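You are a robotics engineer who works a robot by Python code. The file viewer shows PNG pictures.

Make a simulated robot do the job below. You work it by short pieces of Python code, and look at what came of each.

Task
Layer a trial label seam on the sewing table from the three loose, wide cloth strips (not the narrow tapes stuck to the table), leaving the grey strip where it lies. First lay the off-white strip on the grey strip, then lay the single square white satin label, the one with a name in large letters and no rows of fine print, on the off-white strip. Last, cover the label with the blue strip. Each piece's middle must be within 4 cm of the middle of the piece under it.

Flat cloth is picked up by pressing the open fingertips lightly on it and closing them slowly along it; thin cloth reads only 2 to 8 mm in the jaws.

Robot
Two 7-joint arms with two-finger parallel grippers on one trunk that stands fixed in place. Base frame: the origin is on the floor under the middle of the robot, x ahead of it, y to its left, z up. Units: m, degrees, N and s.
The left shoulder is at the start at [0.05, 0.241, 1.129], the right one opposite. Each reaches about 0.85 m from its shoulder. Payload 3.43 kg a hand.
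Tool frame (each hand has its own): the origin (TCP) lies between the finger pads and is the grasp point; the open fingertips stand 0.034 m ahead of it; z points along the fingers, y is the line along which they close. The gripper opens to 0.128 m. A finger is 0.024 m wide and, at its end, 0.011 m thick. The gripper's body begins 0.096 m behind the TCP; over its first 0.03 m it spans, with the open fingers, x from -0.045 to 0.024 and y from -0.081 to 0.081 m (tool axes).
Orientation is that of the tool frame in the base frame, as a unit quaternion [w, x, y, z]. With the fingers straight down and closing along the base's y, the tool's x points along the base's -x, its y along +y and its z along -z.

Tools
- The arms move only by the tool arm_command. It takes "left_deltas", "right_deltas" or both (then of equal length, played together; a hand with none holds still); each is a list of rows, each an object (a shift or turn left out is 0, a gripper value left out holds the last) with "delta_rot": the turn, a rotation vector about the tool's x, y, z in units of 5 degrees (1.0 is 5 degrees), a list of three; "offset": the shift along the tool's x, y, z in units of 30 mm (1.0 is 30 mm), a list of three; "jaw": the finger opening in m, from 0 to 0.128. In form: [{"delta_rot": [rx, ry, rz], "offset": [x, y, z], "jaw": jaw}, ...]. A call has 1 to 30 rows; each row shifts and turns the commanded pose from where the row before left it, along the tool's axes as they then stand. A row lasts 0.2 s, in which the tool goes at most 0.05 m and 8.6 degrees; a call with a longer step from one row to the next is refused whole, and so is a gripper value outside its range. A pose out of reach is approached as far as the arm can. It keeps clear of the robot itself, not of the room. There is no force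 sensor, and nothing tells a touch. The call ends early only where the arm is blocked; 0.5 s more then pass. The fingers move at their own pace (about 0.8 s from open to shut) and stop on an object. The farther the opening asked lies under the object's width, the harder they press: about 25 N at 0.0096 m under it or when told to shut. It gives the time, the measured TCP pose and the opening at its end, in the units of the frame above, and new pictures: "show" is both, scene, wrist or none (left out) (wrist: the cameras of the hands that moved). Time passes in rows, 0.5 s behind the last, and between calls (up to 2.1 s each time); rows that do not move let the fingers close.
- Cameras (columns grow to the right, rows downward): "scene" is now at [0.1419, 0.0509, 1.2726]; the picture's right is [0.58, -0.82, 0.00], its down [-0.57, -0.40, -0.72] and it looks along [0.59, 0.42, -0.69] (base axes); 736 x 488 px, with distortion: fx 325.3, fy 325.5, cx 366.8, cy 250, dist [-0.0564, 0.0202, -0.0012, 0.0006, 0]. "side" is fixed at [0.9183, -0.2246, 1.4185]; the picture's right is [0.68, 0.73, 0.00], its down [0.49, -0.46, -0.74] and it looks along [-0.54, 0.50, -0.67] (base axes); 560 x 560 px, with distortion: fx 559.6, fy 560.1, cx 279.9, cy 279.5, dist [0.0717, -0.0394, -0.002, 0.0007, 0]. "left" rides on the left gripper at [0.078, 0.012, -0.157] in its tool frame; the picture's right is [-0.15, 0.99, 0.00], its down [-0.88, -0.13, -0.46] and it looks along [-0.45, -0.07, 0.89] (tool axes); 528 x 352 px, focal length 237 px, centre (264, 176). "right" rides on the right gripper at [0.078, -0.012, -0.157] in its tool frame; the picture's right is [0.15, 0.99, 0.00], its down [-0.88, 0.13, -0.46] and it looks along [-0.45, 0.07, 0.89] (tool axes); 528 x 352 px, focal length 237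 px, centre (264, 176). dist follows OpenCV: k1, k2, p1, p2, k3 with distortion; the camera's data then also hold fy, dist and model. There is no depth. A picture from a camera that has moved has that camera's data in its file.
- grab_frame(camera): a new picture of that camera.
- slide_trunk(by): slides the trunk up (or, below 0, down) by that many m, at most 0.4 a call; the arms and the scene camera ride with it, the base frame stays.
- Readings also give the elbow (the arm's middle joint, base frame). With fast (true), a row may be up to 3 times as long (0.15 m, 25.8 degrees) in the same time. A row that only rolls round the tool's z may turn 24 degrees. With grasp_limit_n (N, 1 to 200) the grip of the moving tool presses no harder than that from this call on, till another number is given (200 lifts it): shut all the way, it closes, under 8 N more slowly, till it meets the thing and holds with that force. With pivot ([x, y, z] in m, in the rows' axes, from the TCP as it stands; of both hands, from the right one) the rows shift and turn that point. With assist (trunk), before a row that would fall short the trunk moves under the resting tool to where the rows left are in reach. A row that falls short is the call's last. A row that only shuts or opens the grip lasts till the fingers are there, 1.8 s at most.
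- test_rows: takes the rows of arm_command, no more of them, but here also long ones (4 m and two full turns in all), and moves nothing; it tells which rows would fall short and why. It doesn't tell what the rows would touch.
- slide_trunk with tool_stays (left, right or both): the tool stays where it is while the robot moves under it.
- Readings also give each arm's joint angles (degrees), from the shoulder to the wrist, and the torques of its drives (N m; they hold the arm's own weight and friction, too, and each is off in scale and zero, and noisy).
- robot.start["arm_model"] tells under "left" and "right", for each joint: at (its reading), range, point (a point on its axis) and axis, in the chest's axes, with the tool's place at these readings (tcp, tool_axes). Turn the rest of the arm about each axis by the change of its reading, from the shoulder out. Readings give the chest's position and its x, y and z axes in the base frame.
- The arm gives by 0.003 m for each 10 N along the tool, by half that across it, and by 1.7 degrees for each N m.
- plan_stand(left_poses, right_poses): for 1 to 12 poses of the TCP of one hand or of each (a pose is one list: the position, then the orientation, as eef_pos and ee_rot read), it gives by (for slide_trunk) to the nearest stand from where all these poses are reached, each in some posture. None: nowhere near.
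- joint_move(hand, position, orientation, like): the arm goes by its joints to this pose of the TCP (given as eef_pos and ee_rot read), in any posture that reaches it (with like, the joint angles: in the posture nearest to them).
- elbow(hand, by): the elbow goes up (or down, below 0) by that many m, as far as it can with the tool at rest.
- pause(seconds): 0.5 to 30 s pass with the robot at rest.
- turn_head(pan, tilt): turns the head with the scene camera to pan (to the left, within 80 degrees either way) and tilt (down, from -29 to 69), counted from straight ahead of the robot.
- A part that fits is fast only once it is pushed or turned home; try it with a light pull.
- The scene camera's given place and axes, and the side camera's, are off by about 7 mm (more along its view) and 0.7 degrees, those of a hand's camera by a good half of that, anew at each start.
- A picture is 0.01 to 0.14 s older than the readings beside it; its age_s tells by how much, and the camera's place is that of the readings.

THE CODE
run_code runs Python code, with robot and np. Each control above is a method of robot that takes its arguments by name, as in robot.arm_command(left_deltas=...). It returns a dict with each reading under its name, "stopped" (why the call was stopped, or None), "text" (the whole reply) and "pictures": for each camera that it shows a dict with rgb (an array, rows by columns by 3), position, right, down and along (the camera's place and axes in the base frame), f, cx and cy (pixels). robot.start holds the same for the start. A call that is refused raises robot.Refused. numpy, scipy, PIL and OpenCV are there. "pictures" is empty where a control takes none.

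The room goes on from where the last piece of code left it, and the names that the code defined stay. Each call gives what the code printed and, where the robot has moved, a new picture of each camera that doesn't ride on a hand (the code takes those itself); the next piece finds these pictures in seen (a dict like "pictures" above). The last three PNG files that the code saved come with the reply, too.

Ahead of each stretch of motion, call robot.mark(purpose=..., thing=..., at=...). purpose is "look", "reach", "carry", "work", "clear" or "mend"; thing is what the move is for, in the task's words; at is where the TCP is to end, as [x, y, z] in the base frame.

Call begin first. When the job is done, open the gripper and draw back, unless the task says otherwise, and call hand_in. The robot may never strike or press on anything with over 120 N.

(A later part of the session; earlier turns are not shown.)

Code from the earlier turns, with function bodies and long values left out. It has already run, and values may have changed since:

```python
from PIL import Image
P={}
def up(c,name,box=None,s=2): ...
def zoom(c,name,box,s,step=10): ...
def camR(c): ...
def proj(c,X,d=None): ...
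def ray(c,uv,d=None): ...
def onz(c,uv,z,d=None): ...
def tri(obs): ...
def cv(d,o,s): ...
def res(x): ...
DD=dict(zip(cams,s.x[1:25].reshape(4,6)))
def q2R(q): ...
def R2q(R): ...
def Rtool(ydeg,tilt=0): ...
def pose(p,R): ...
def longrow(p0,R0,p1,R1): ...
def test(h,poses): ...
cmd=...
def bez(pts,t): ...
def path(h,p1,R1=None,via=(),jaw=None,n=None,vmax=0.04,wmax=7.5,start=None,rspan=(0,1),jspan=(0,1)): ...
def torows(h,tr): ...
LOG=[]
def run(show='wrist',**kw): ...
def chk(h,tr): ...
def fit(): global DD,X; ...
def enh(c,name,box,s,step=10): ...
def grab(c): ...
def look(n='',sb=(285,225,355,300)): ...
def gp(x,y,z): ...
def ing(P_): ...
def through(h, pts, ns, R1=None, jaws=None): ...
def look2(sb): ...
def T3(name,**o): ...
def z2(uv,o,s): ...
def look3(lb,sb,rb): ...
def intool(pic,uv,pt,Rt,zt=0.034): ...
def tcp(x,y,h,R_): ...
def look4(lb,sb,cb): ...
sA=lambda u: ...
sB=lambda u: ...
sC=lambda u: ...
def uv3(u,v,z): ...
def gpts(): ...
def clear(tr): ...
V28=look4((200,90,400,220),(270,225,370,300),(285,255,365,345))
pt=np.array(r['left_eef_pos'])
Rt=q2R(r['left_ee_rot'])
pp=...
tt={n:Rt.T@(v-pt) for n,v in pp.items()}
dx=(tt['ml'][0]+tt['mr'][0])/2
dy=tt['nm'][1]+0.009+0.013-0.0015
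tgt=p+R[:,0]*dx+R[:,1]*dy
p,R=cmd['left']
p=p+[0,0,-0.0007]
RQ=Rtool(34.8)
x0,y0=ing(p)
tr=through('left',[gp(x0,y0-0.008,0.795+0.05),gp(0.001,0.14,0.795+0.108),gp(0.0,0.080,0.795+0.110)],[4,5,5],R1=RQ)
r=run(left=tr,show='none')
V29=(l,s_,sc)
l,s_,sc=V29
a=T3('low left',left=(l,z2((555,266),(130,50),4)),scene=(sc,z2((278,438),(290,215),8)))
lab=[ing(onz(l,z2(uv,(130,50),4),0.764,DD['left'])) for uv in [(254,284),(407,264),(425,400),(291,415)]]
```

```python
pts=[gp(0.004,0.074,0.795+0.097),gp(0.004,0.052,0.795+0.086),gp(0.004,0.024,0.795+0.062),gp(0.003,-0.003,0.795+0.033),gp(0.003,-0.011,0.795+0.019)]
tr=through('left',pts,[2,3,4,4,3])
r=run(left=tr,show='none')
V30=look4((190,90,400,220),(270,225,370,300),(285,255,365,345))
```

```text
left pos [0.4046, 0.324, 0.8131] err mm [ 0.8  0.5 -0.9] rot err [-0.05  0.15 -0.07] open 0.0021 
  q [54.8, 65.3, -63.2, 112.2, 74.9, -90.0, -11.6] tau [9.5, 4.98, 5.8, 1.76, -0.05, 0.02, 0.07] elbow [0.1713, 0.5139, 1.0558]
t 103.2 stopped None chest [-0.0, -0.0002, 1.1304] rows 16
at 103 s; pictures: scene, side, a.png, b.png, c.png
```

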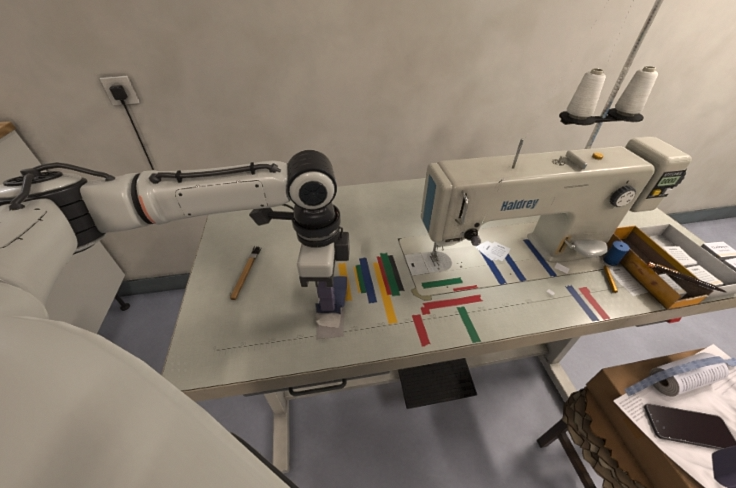

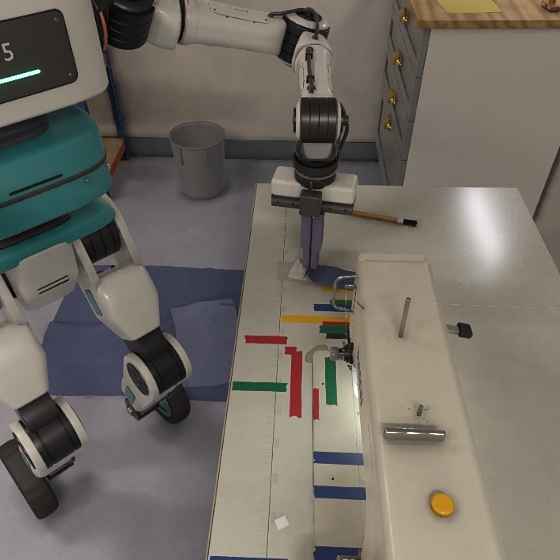

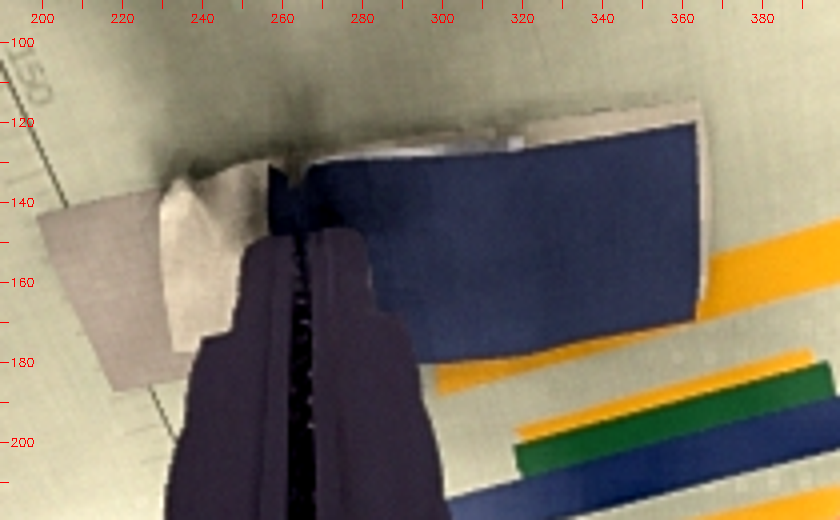

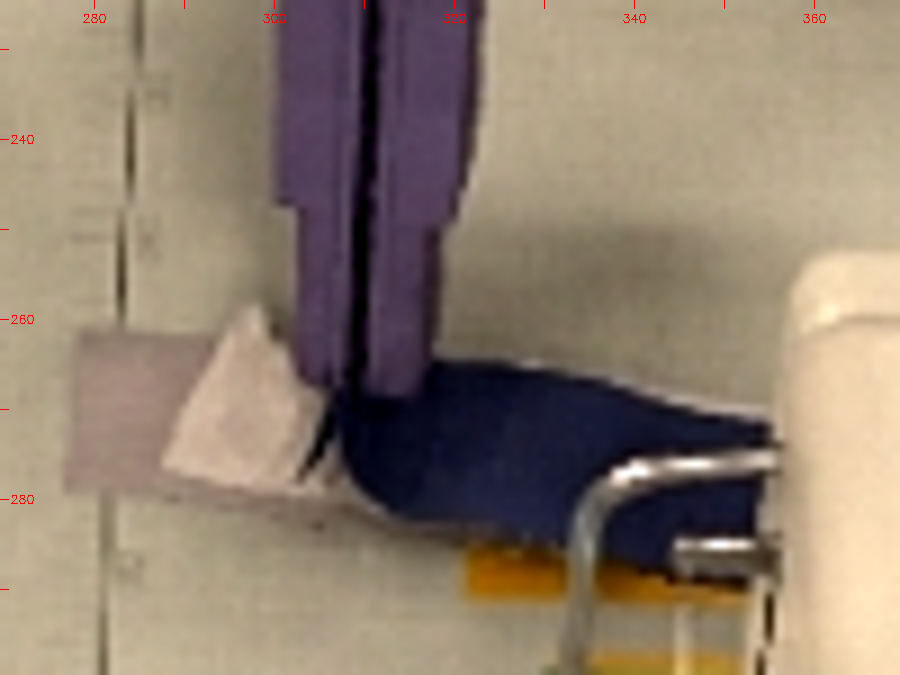

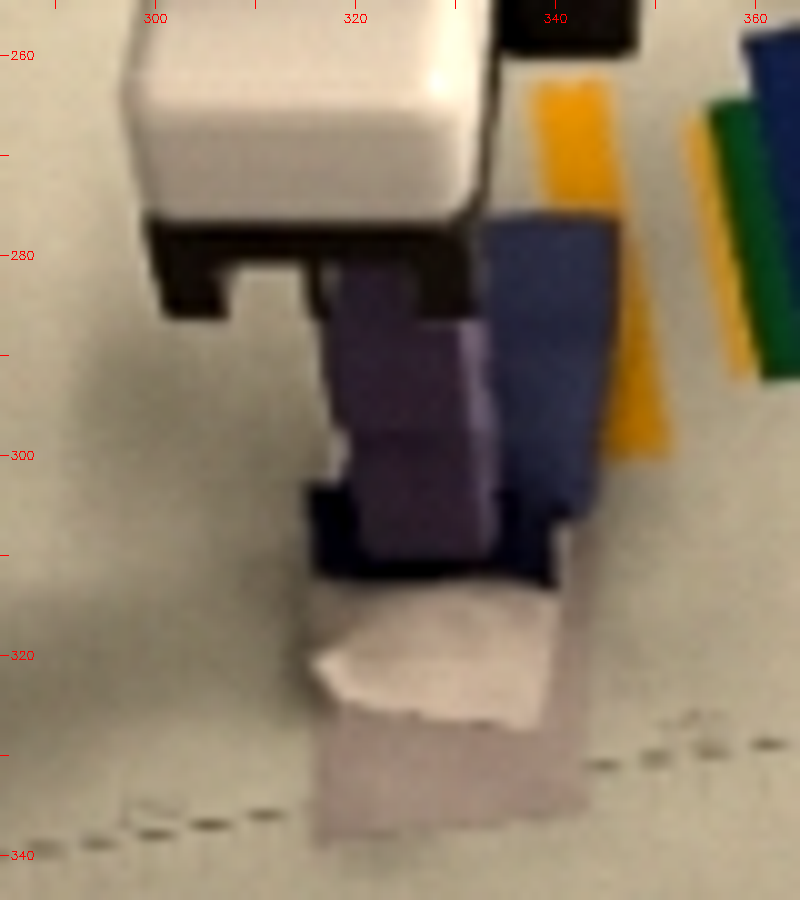

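```python
pts=[gp(0.0075,-0.0185,0.795+0.018),gp(0.0075,-0.0180,0.795+0.009),gp(0.0075,-0.0170,0.7958)]
tr=through('left',pts,[3,2,3])
r=run(left=tr,show='none')
V31=look4((190,90,400,220),(270,225,370,300),(285,255,365,345))
```

```text
left pos [0.3969, 0.3221, 0.7959] err mm [ 0.6 -1.4  0.1] rot err [-0.05  0.15 -0.07] open 0.0021 
  q [52.4, 65.9, -64.1, 113.1, 73.1, -87.5, -11.0] tau [8.68, 4.4, 5.23, 1.29, -0.06, 0.05, 0.01] elbow [0.1697, 0.5166, 1.0511]
t 105.0 stopped None chest [-0.0004, -0.0004, 1.1304] rows 8
at 105 s; pictures: scene, side, a.png, b.png, c.png
```

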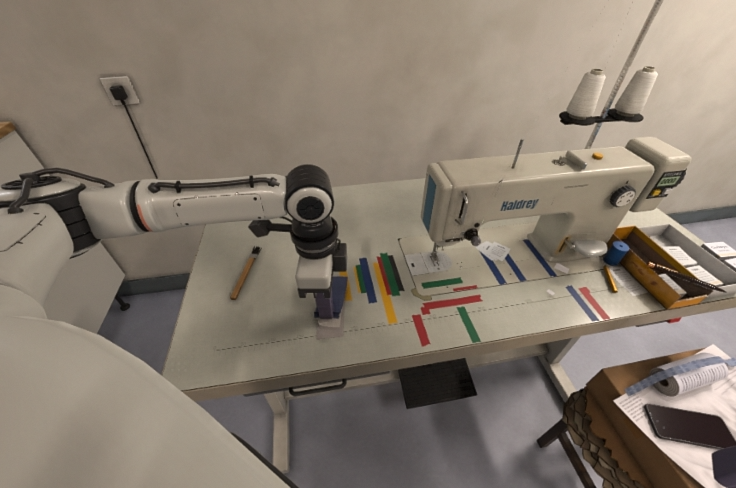

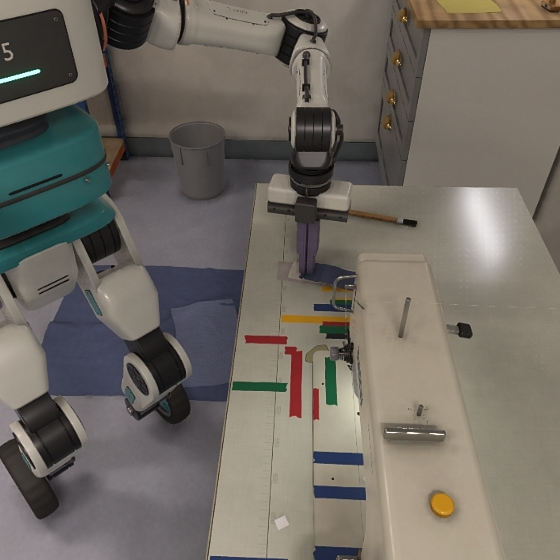

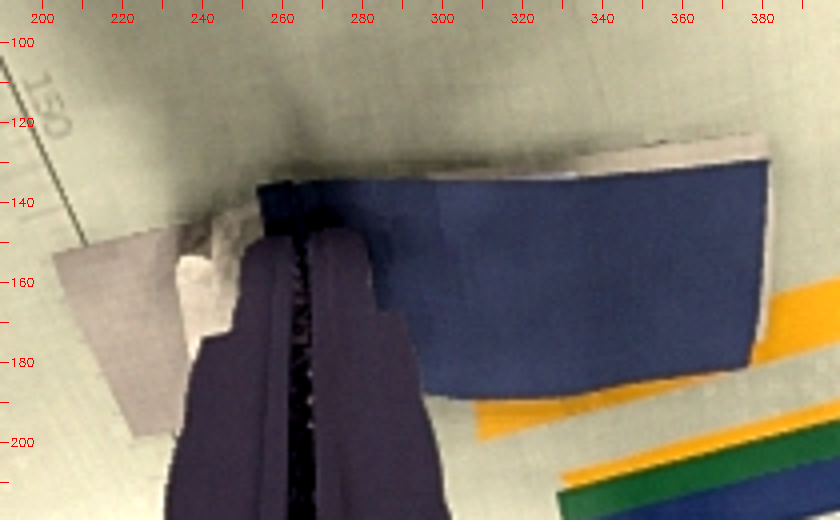

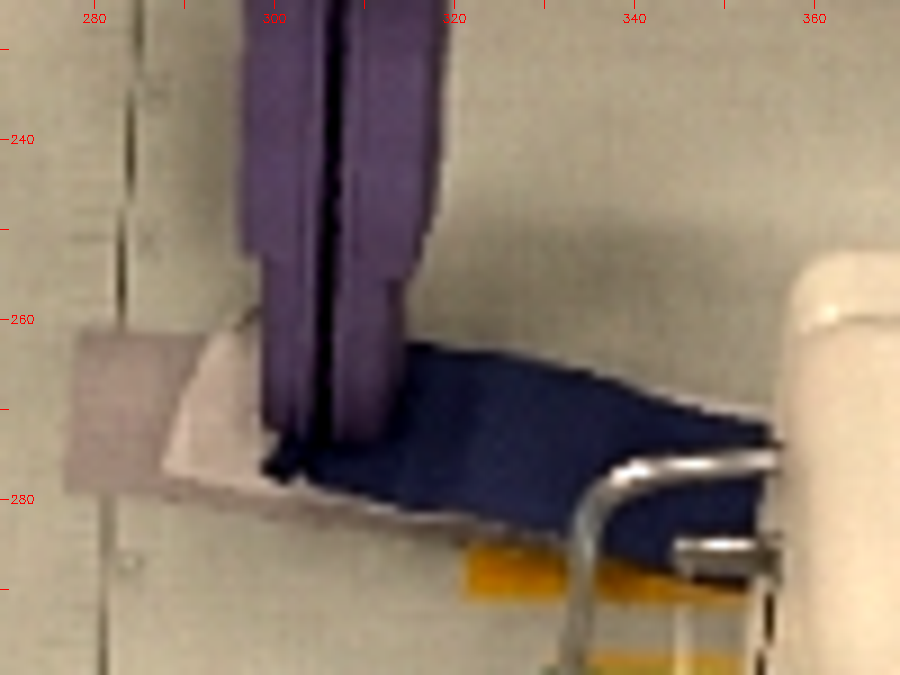

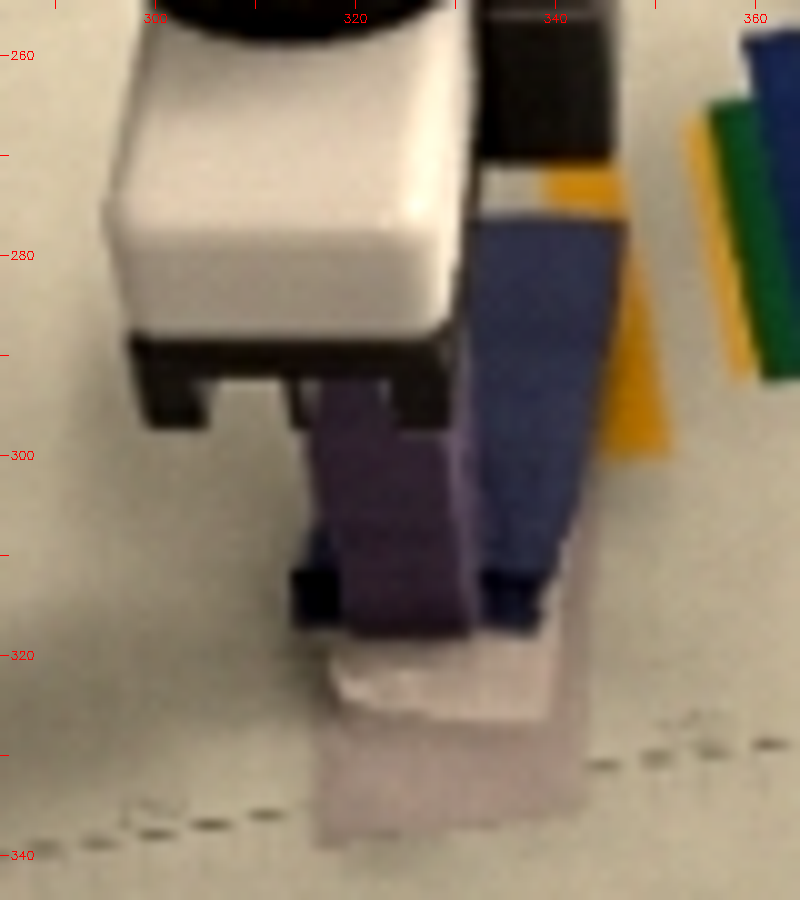

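```python
p,R=cmd['left']; p=p+[0,0,-0.001]; d=R[:,1]
js=np.linspace(0.002,0.0275,7)[1:]
tr=[(p,R,None),(p,R,js[0])]+[(p-d*0.00215*k,R,js[k] if k<6 else None) for k in range(1,7)]
robot.mark(purpose='carry',thing='blue strip',at=[float(v) for v in tr[-1][0]])
r=run(left=tr,show='none',grasp_limit_n=200)
V32=look4((200,90,410,220),(270,225,370,300),(285,255,365,345))
```

```text
left pos [0.3858, 0.3161, 0.7964] err mm [ 0.1 -0.1  1.6] rot err [-0.21 -0.15 -0.17] open 0.0273 
  q [51.5, 66.9, -64.0, 115.9, 72.7, -86.9, -8.9] tau [6.86, 5.49, 4.1, 1.78, 0.38, -0.15, 0.06] elbow [0.1645, 0.521, 1.0518]
t 107.5 stopped None chest [-0.0003, -0.0004, 1.1304] rows 8
at 107 s; pictures: scene, side, a.png, b.png, c.png
```

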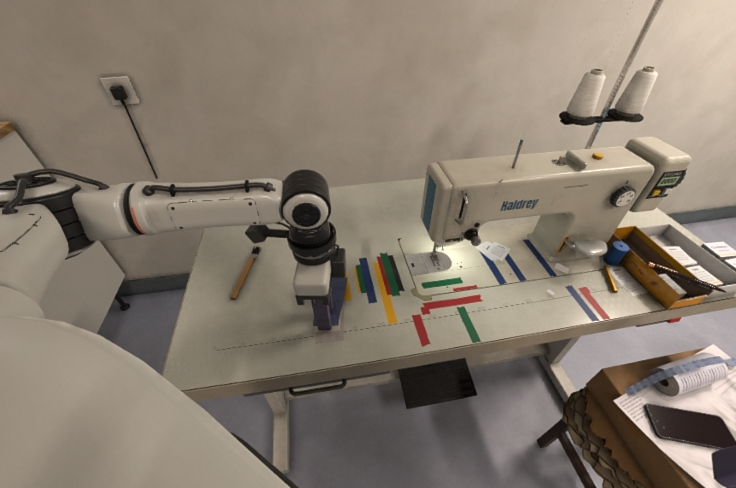

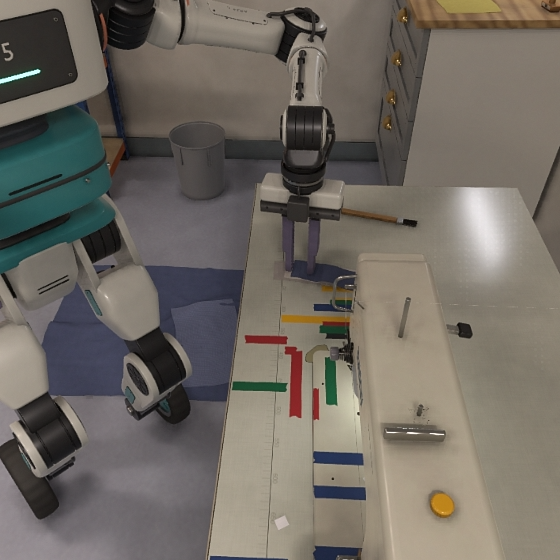

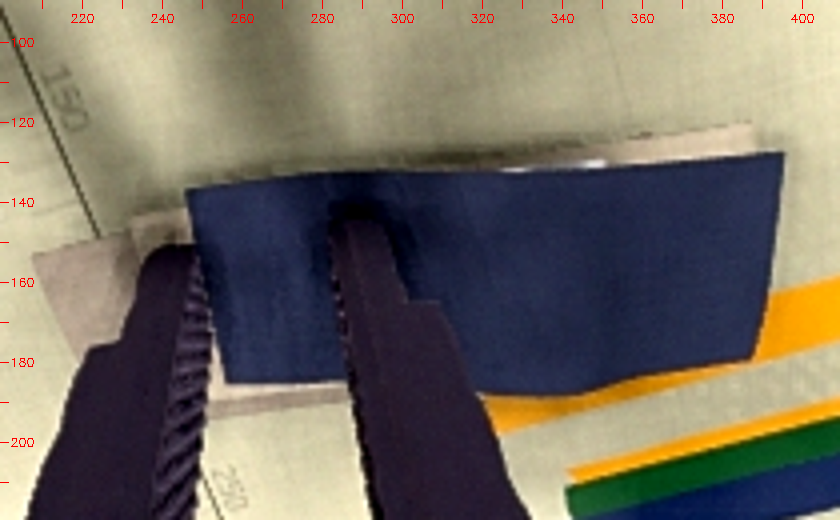

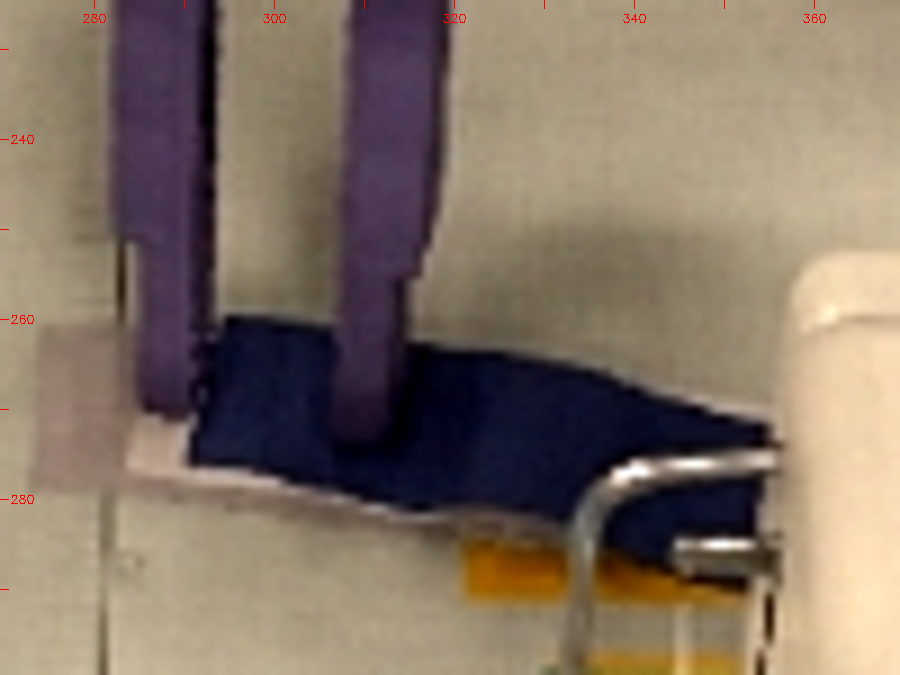

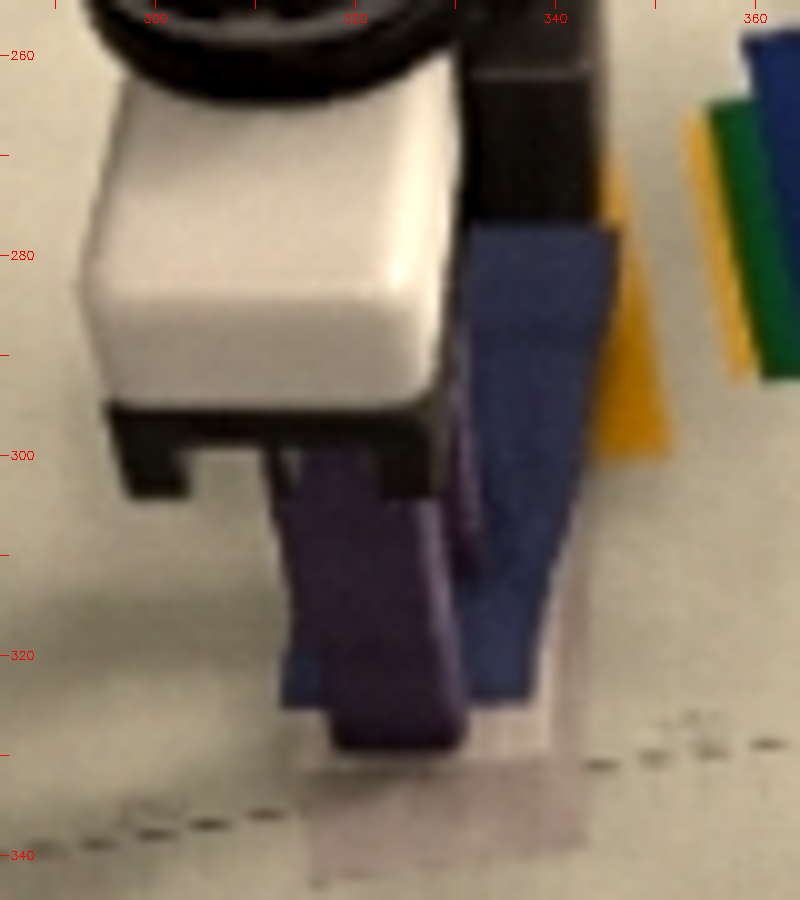

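```python
l,s_,sc=V32
W_=lambda uv:(l,z2(uv,(200,90),4)); S_=lambda uv:(s_,z2(uv,(270,225),9)); C_=lambda uv:(sc,z2(uv,(285,255),10))
T3('bnl',left=W_((187,189)),side=S_((225,316)),scene=C_((280,708)))
T3('bnr',left=W_((226,382)),side=S_((191,466)),scene=C_((530,703)))
T3('bfr',left=W_((753,358)),scene=C_((620,228)))
print('bfl',ing(onz(l,z2((784,153),(200,90),4),0.763,DD['left'])))
print('wfl',ing(onz(l,z2((752,124),(200,90),4),0.762,DD['left'])),'wnl',ing(onz(l,z2((130,217),(200,90),4),0.763,DD['left'])),'gnl',ing(onz(l,z2((32,255),(200,90),4),0.761,DD['left'])),'label far left',ing(onz(l,z2((605,160),(200,90),4),0.764,DD['left'])))
# blue edge heights: blue mask edges in wrist and side
def mask(p): a=p['rgb'].astype(float); return (a[...,2]-a[...,0])/(a.sum(-1)+1)
from scipy.ndimage import map_coordinates
def edge(pic,pts_fn):
    pass
mw,ms=mask(l),mask(s_)
def cross(m,u,v0,v1,th):
    vs=np.linspace(v0,v1,200); val=map_coordinates(m,[vs,np.full_like(vs,u)],order=1); i=np.argmax(val>th); return vs[i]
print(mw[160,330],mw[120,330],ms[273,325],ms[255,325])
ew=[(u,cross(mw,u,115,160,0.08)) for u in range(250,395,2)]
es=[(u,cross(ms,u,255,275,0.08)) for u in range(296,354,1) if not 305<u<316]
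for u,v in es[::3]:
    best=None
    for uw in ew:
        o=[ray(s_,(u,v),DD['side']),ray(l,uw,DD['left'])]; x=tri(o); e=np.linalg.norm(np.cross(x-o[0][0],o[0][1]))
        if best is None or e<best[0]: best=(e,x)
    print(u,ing(best[1]).round(4),best[1][2].round(4))
enh(l,'a.png',(225,110,405,205),6); enh(s_,'b.png',(275,250,365,300),12)
```

```text
bnl [ 0.0306 -0.0412] 0.7633 [array([-1.5, -0.6]), array([0.4, 0.1]), array([ 0.4, -0.3])]
bnr [-0.0155 -0.0414] 0.7633 [array([-0.4, -0.7]), array([-0.1, -0. ]), array([ 0.3, -0.3])]
bfr [-0.0306  0.0752] 0.7636 [array([-1.1, -0.6]), array([ 0.2, -0.4])]
bfl [0.01535716 0.08002326]
wfl [0.02221524 0.07382675] wnl [ 0.02597488 -0.05316745] gnl [ 0.0207667  -0.07643819] label far left [0.02076584 0.04419044]
0.09554140127388536 -0.05474452554744526 0.0896551724137931 -0.056179775280898875
296 [ 0.0276 -0.0381] 0.761
299 [ 0.0271 -0.0328] 0.7623
302 [ 0.0274 -0.0275] 0.7624
305 [ 0.0269 -0.0222] 0.7615
318 [0.0244 0.0021] 0.7626
321 [0.0235 0.0072] 0.7628
324 [0.0226 0.0129] 0.7654
327 [0.0203 0.0188] 0.7596
330 [0.0208 0.0241] 0.7647
333 [0.0201 0.0292] 0.7649
336 [0.0187 0.0353] 0.764
339 [0.0178 0.0407] 0.7623
342 [0.0172 0.0456] 0.7634
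345 [0.0164 0.0511] 0.7616
348 [0.0261 0.0537] 0.7918
351 [0.0259 0.0588] 0.7926
at 107 s; pictures: a.png, b.png
```

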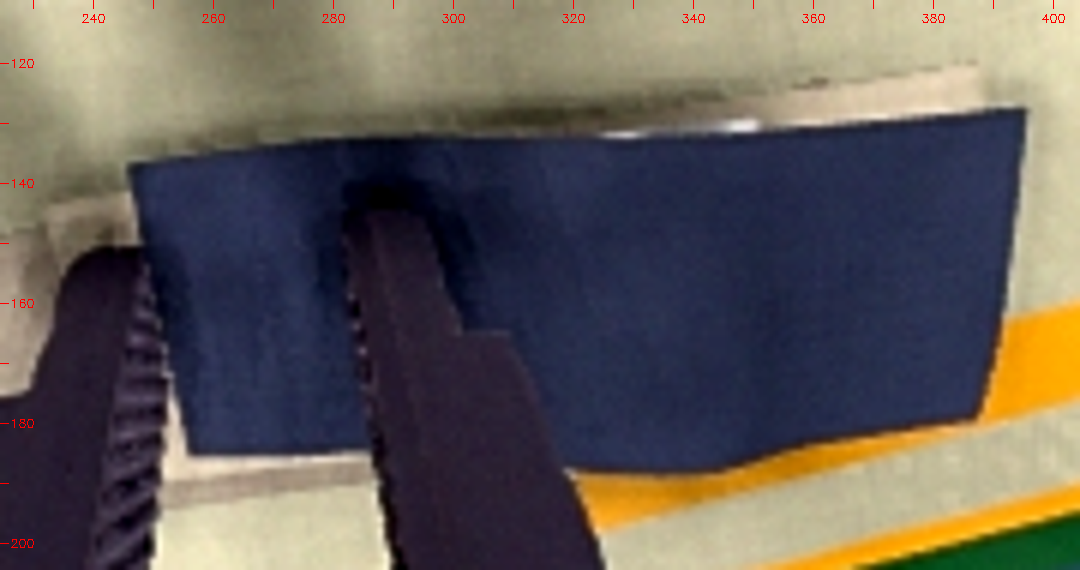

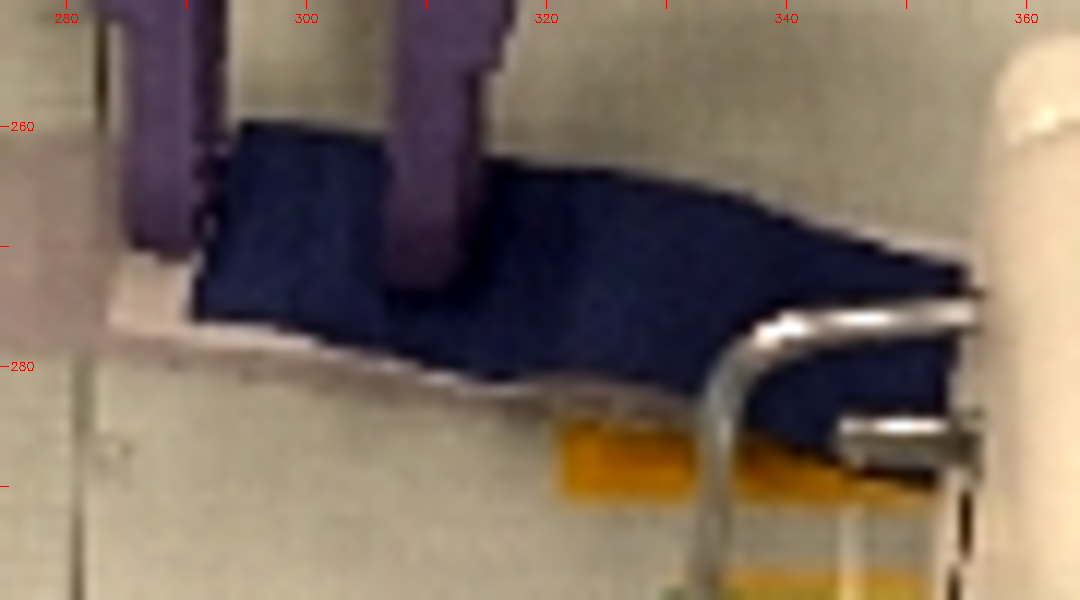

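```python
p,R=cmd['left']
endp=gp(0.045,-0.03,0.91)
robot.mark(purpose='clear',thing='blue strip',at=[float(v) for v in endp])
tr=through('left',[p+[0,0,0.025],endp],[3,6],jaws={4:0.128})
r=run(left=tr,show='none')
l=grab('left'); s_=grab('side'); sc=grab('scene'); V33=(l,s_,sc)
enh(l,'a.png',(200,110,370,220),7); enh(s_,'b.png',(265,245,365,300),11); enh(sc,'c.png',(295,262,365,350),11)
```

```text
left pos [0.3641, 0.3448, 0.9083] err mm [ 0.7 -1.  -1.7] rot err [ 0.15  0.05 -0.02] open 0.1276 
  q [60.7, 75.2, -54.5, 121.8, 87.7, -99.7, -11.0] tau [8.59, 4.53, 5.55, 0.13, -0.06, -0.12, 0.08] elbow [0.1358, 0.5364, 1.0955]
t 109.7 stopped None chest [-0.0001, -0.0002, 1.1303] rows 9
at 110 s; pictures: scene, side, a.png, b.png, c.png
```

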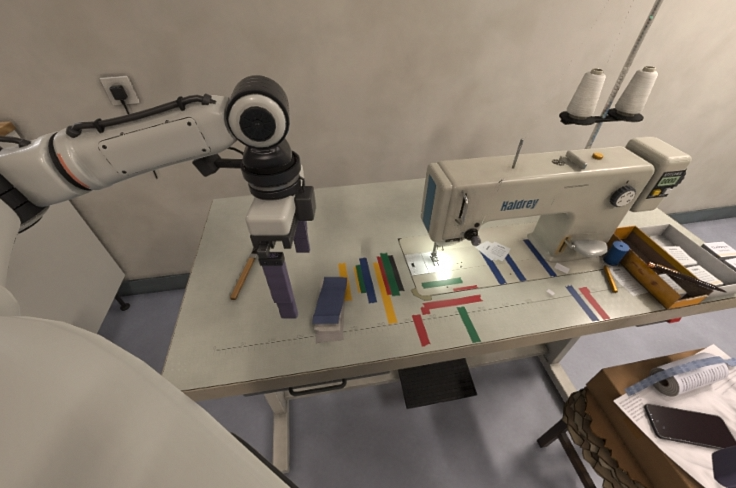

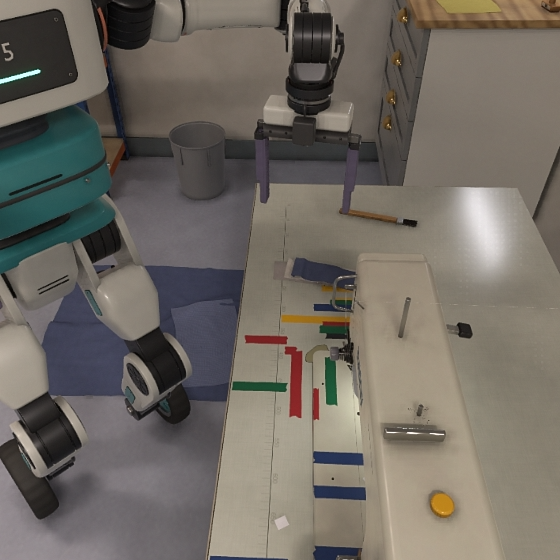

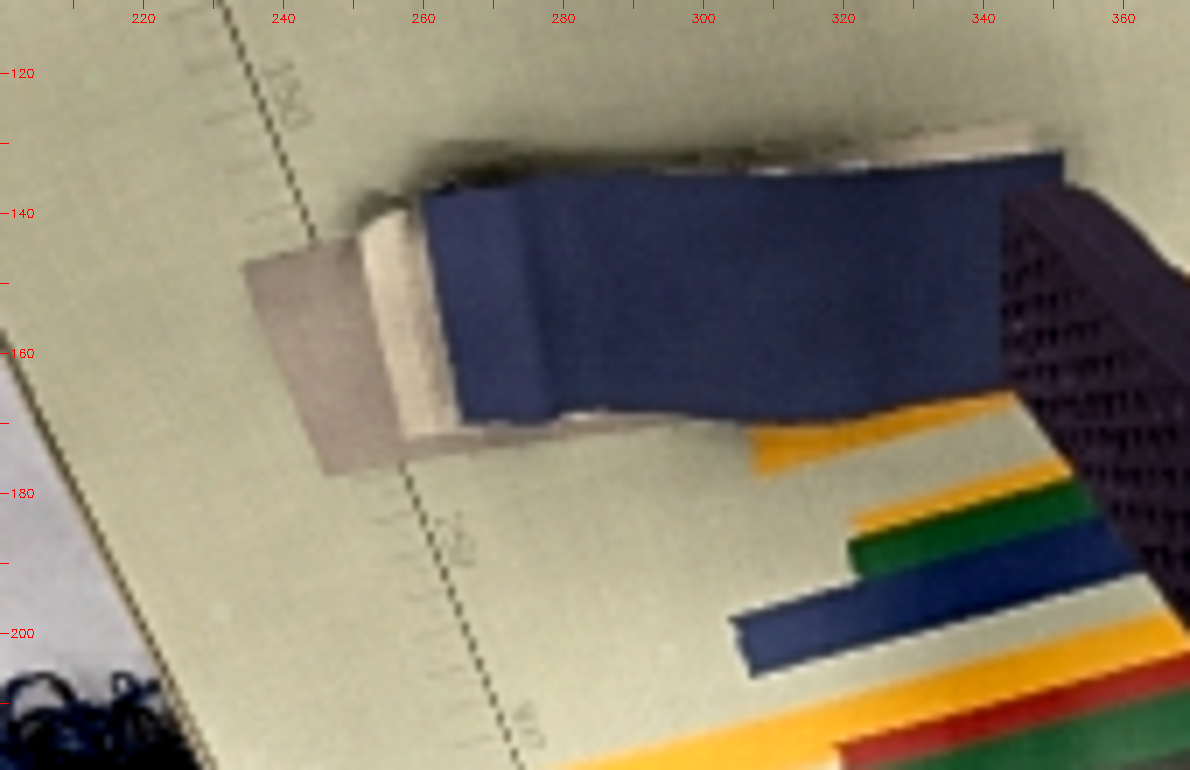

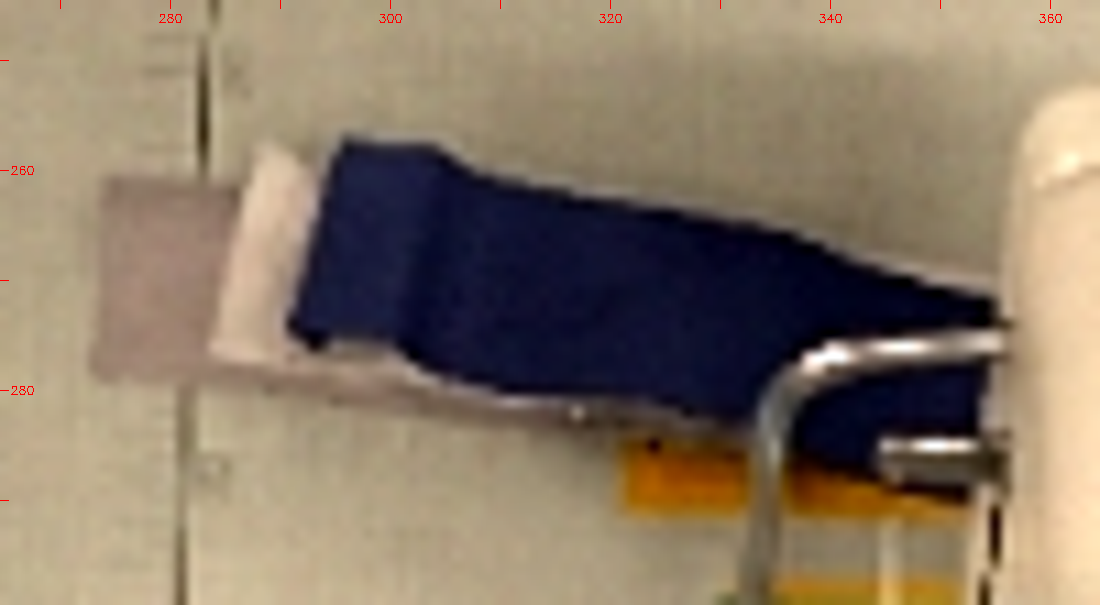

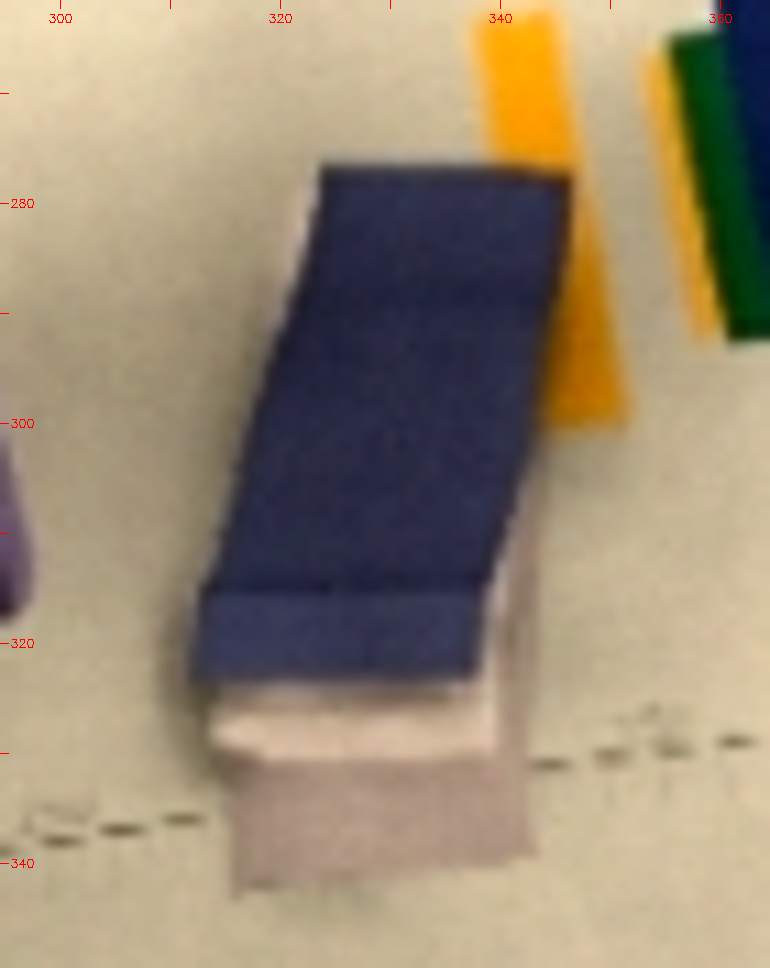

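```python
l,s_,sc=V33
Wp=lambda uv,z:ing(onz(l,z2(uv,(200,110),7),z,DD['left'])); Cp=lambda uv,z:ing(onz(sc,z2(uv,(295,262),11),z,DD['scene']))
gn=(Wp((243,263),0.761)+Wp((326,476),0.761))/2; gm=gn+[0.002,0.0655]
wn=(Wp((360,225),0.765)+Wp((403,438),0.763))/2; wf=Wp((1030,124),0.762)-[0.024,0]; wm=(wn+wf)/2
lm=Wp((868,160),0.765)+[-0.020,-0.026]
bm=np.mean([Wp((422,197),0.767),Wp((462,422),0.767),Wp((1063,150),0.763),Cp((575,175),0.763)],0)
print('grey',gm.round(3),'white',wm.round(3),'label',lm.round(3),'blue',bm.round(3))
print(np.linalg.norm(gm),np.linalg.norm(wm-gm),np.linalg.norm(lm-wm),np.linalg.norm(bm-lm))
d=np.abs(s_['rgb'].astype(int)-P['side']['rgb'].astype(int)).sum(-1); Image.fromarray(np.clip(d*2,0,255).astype(np.uint8)).save('a.png')
```

```text
grey [-0.   -0.01] white [0.001 0.009] label [0.002 0.015] blue [-0.     0.017]
0.009606100216210294 0.01852179195032656 0.0066567231839627684 0.0026342166130519443
at 110 s; pictures: a.png
```

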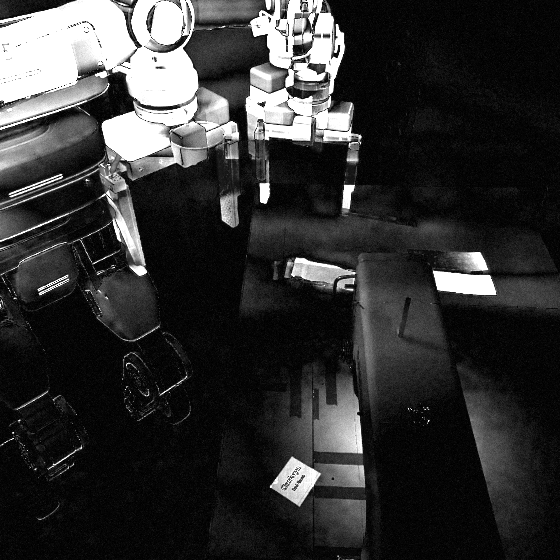

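Request:
hand_in()

```text
Handed in.
```

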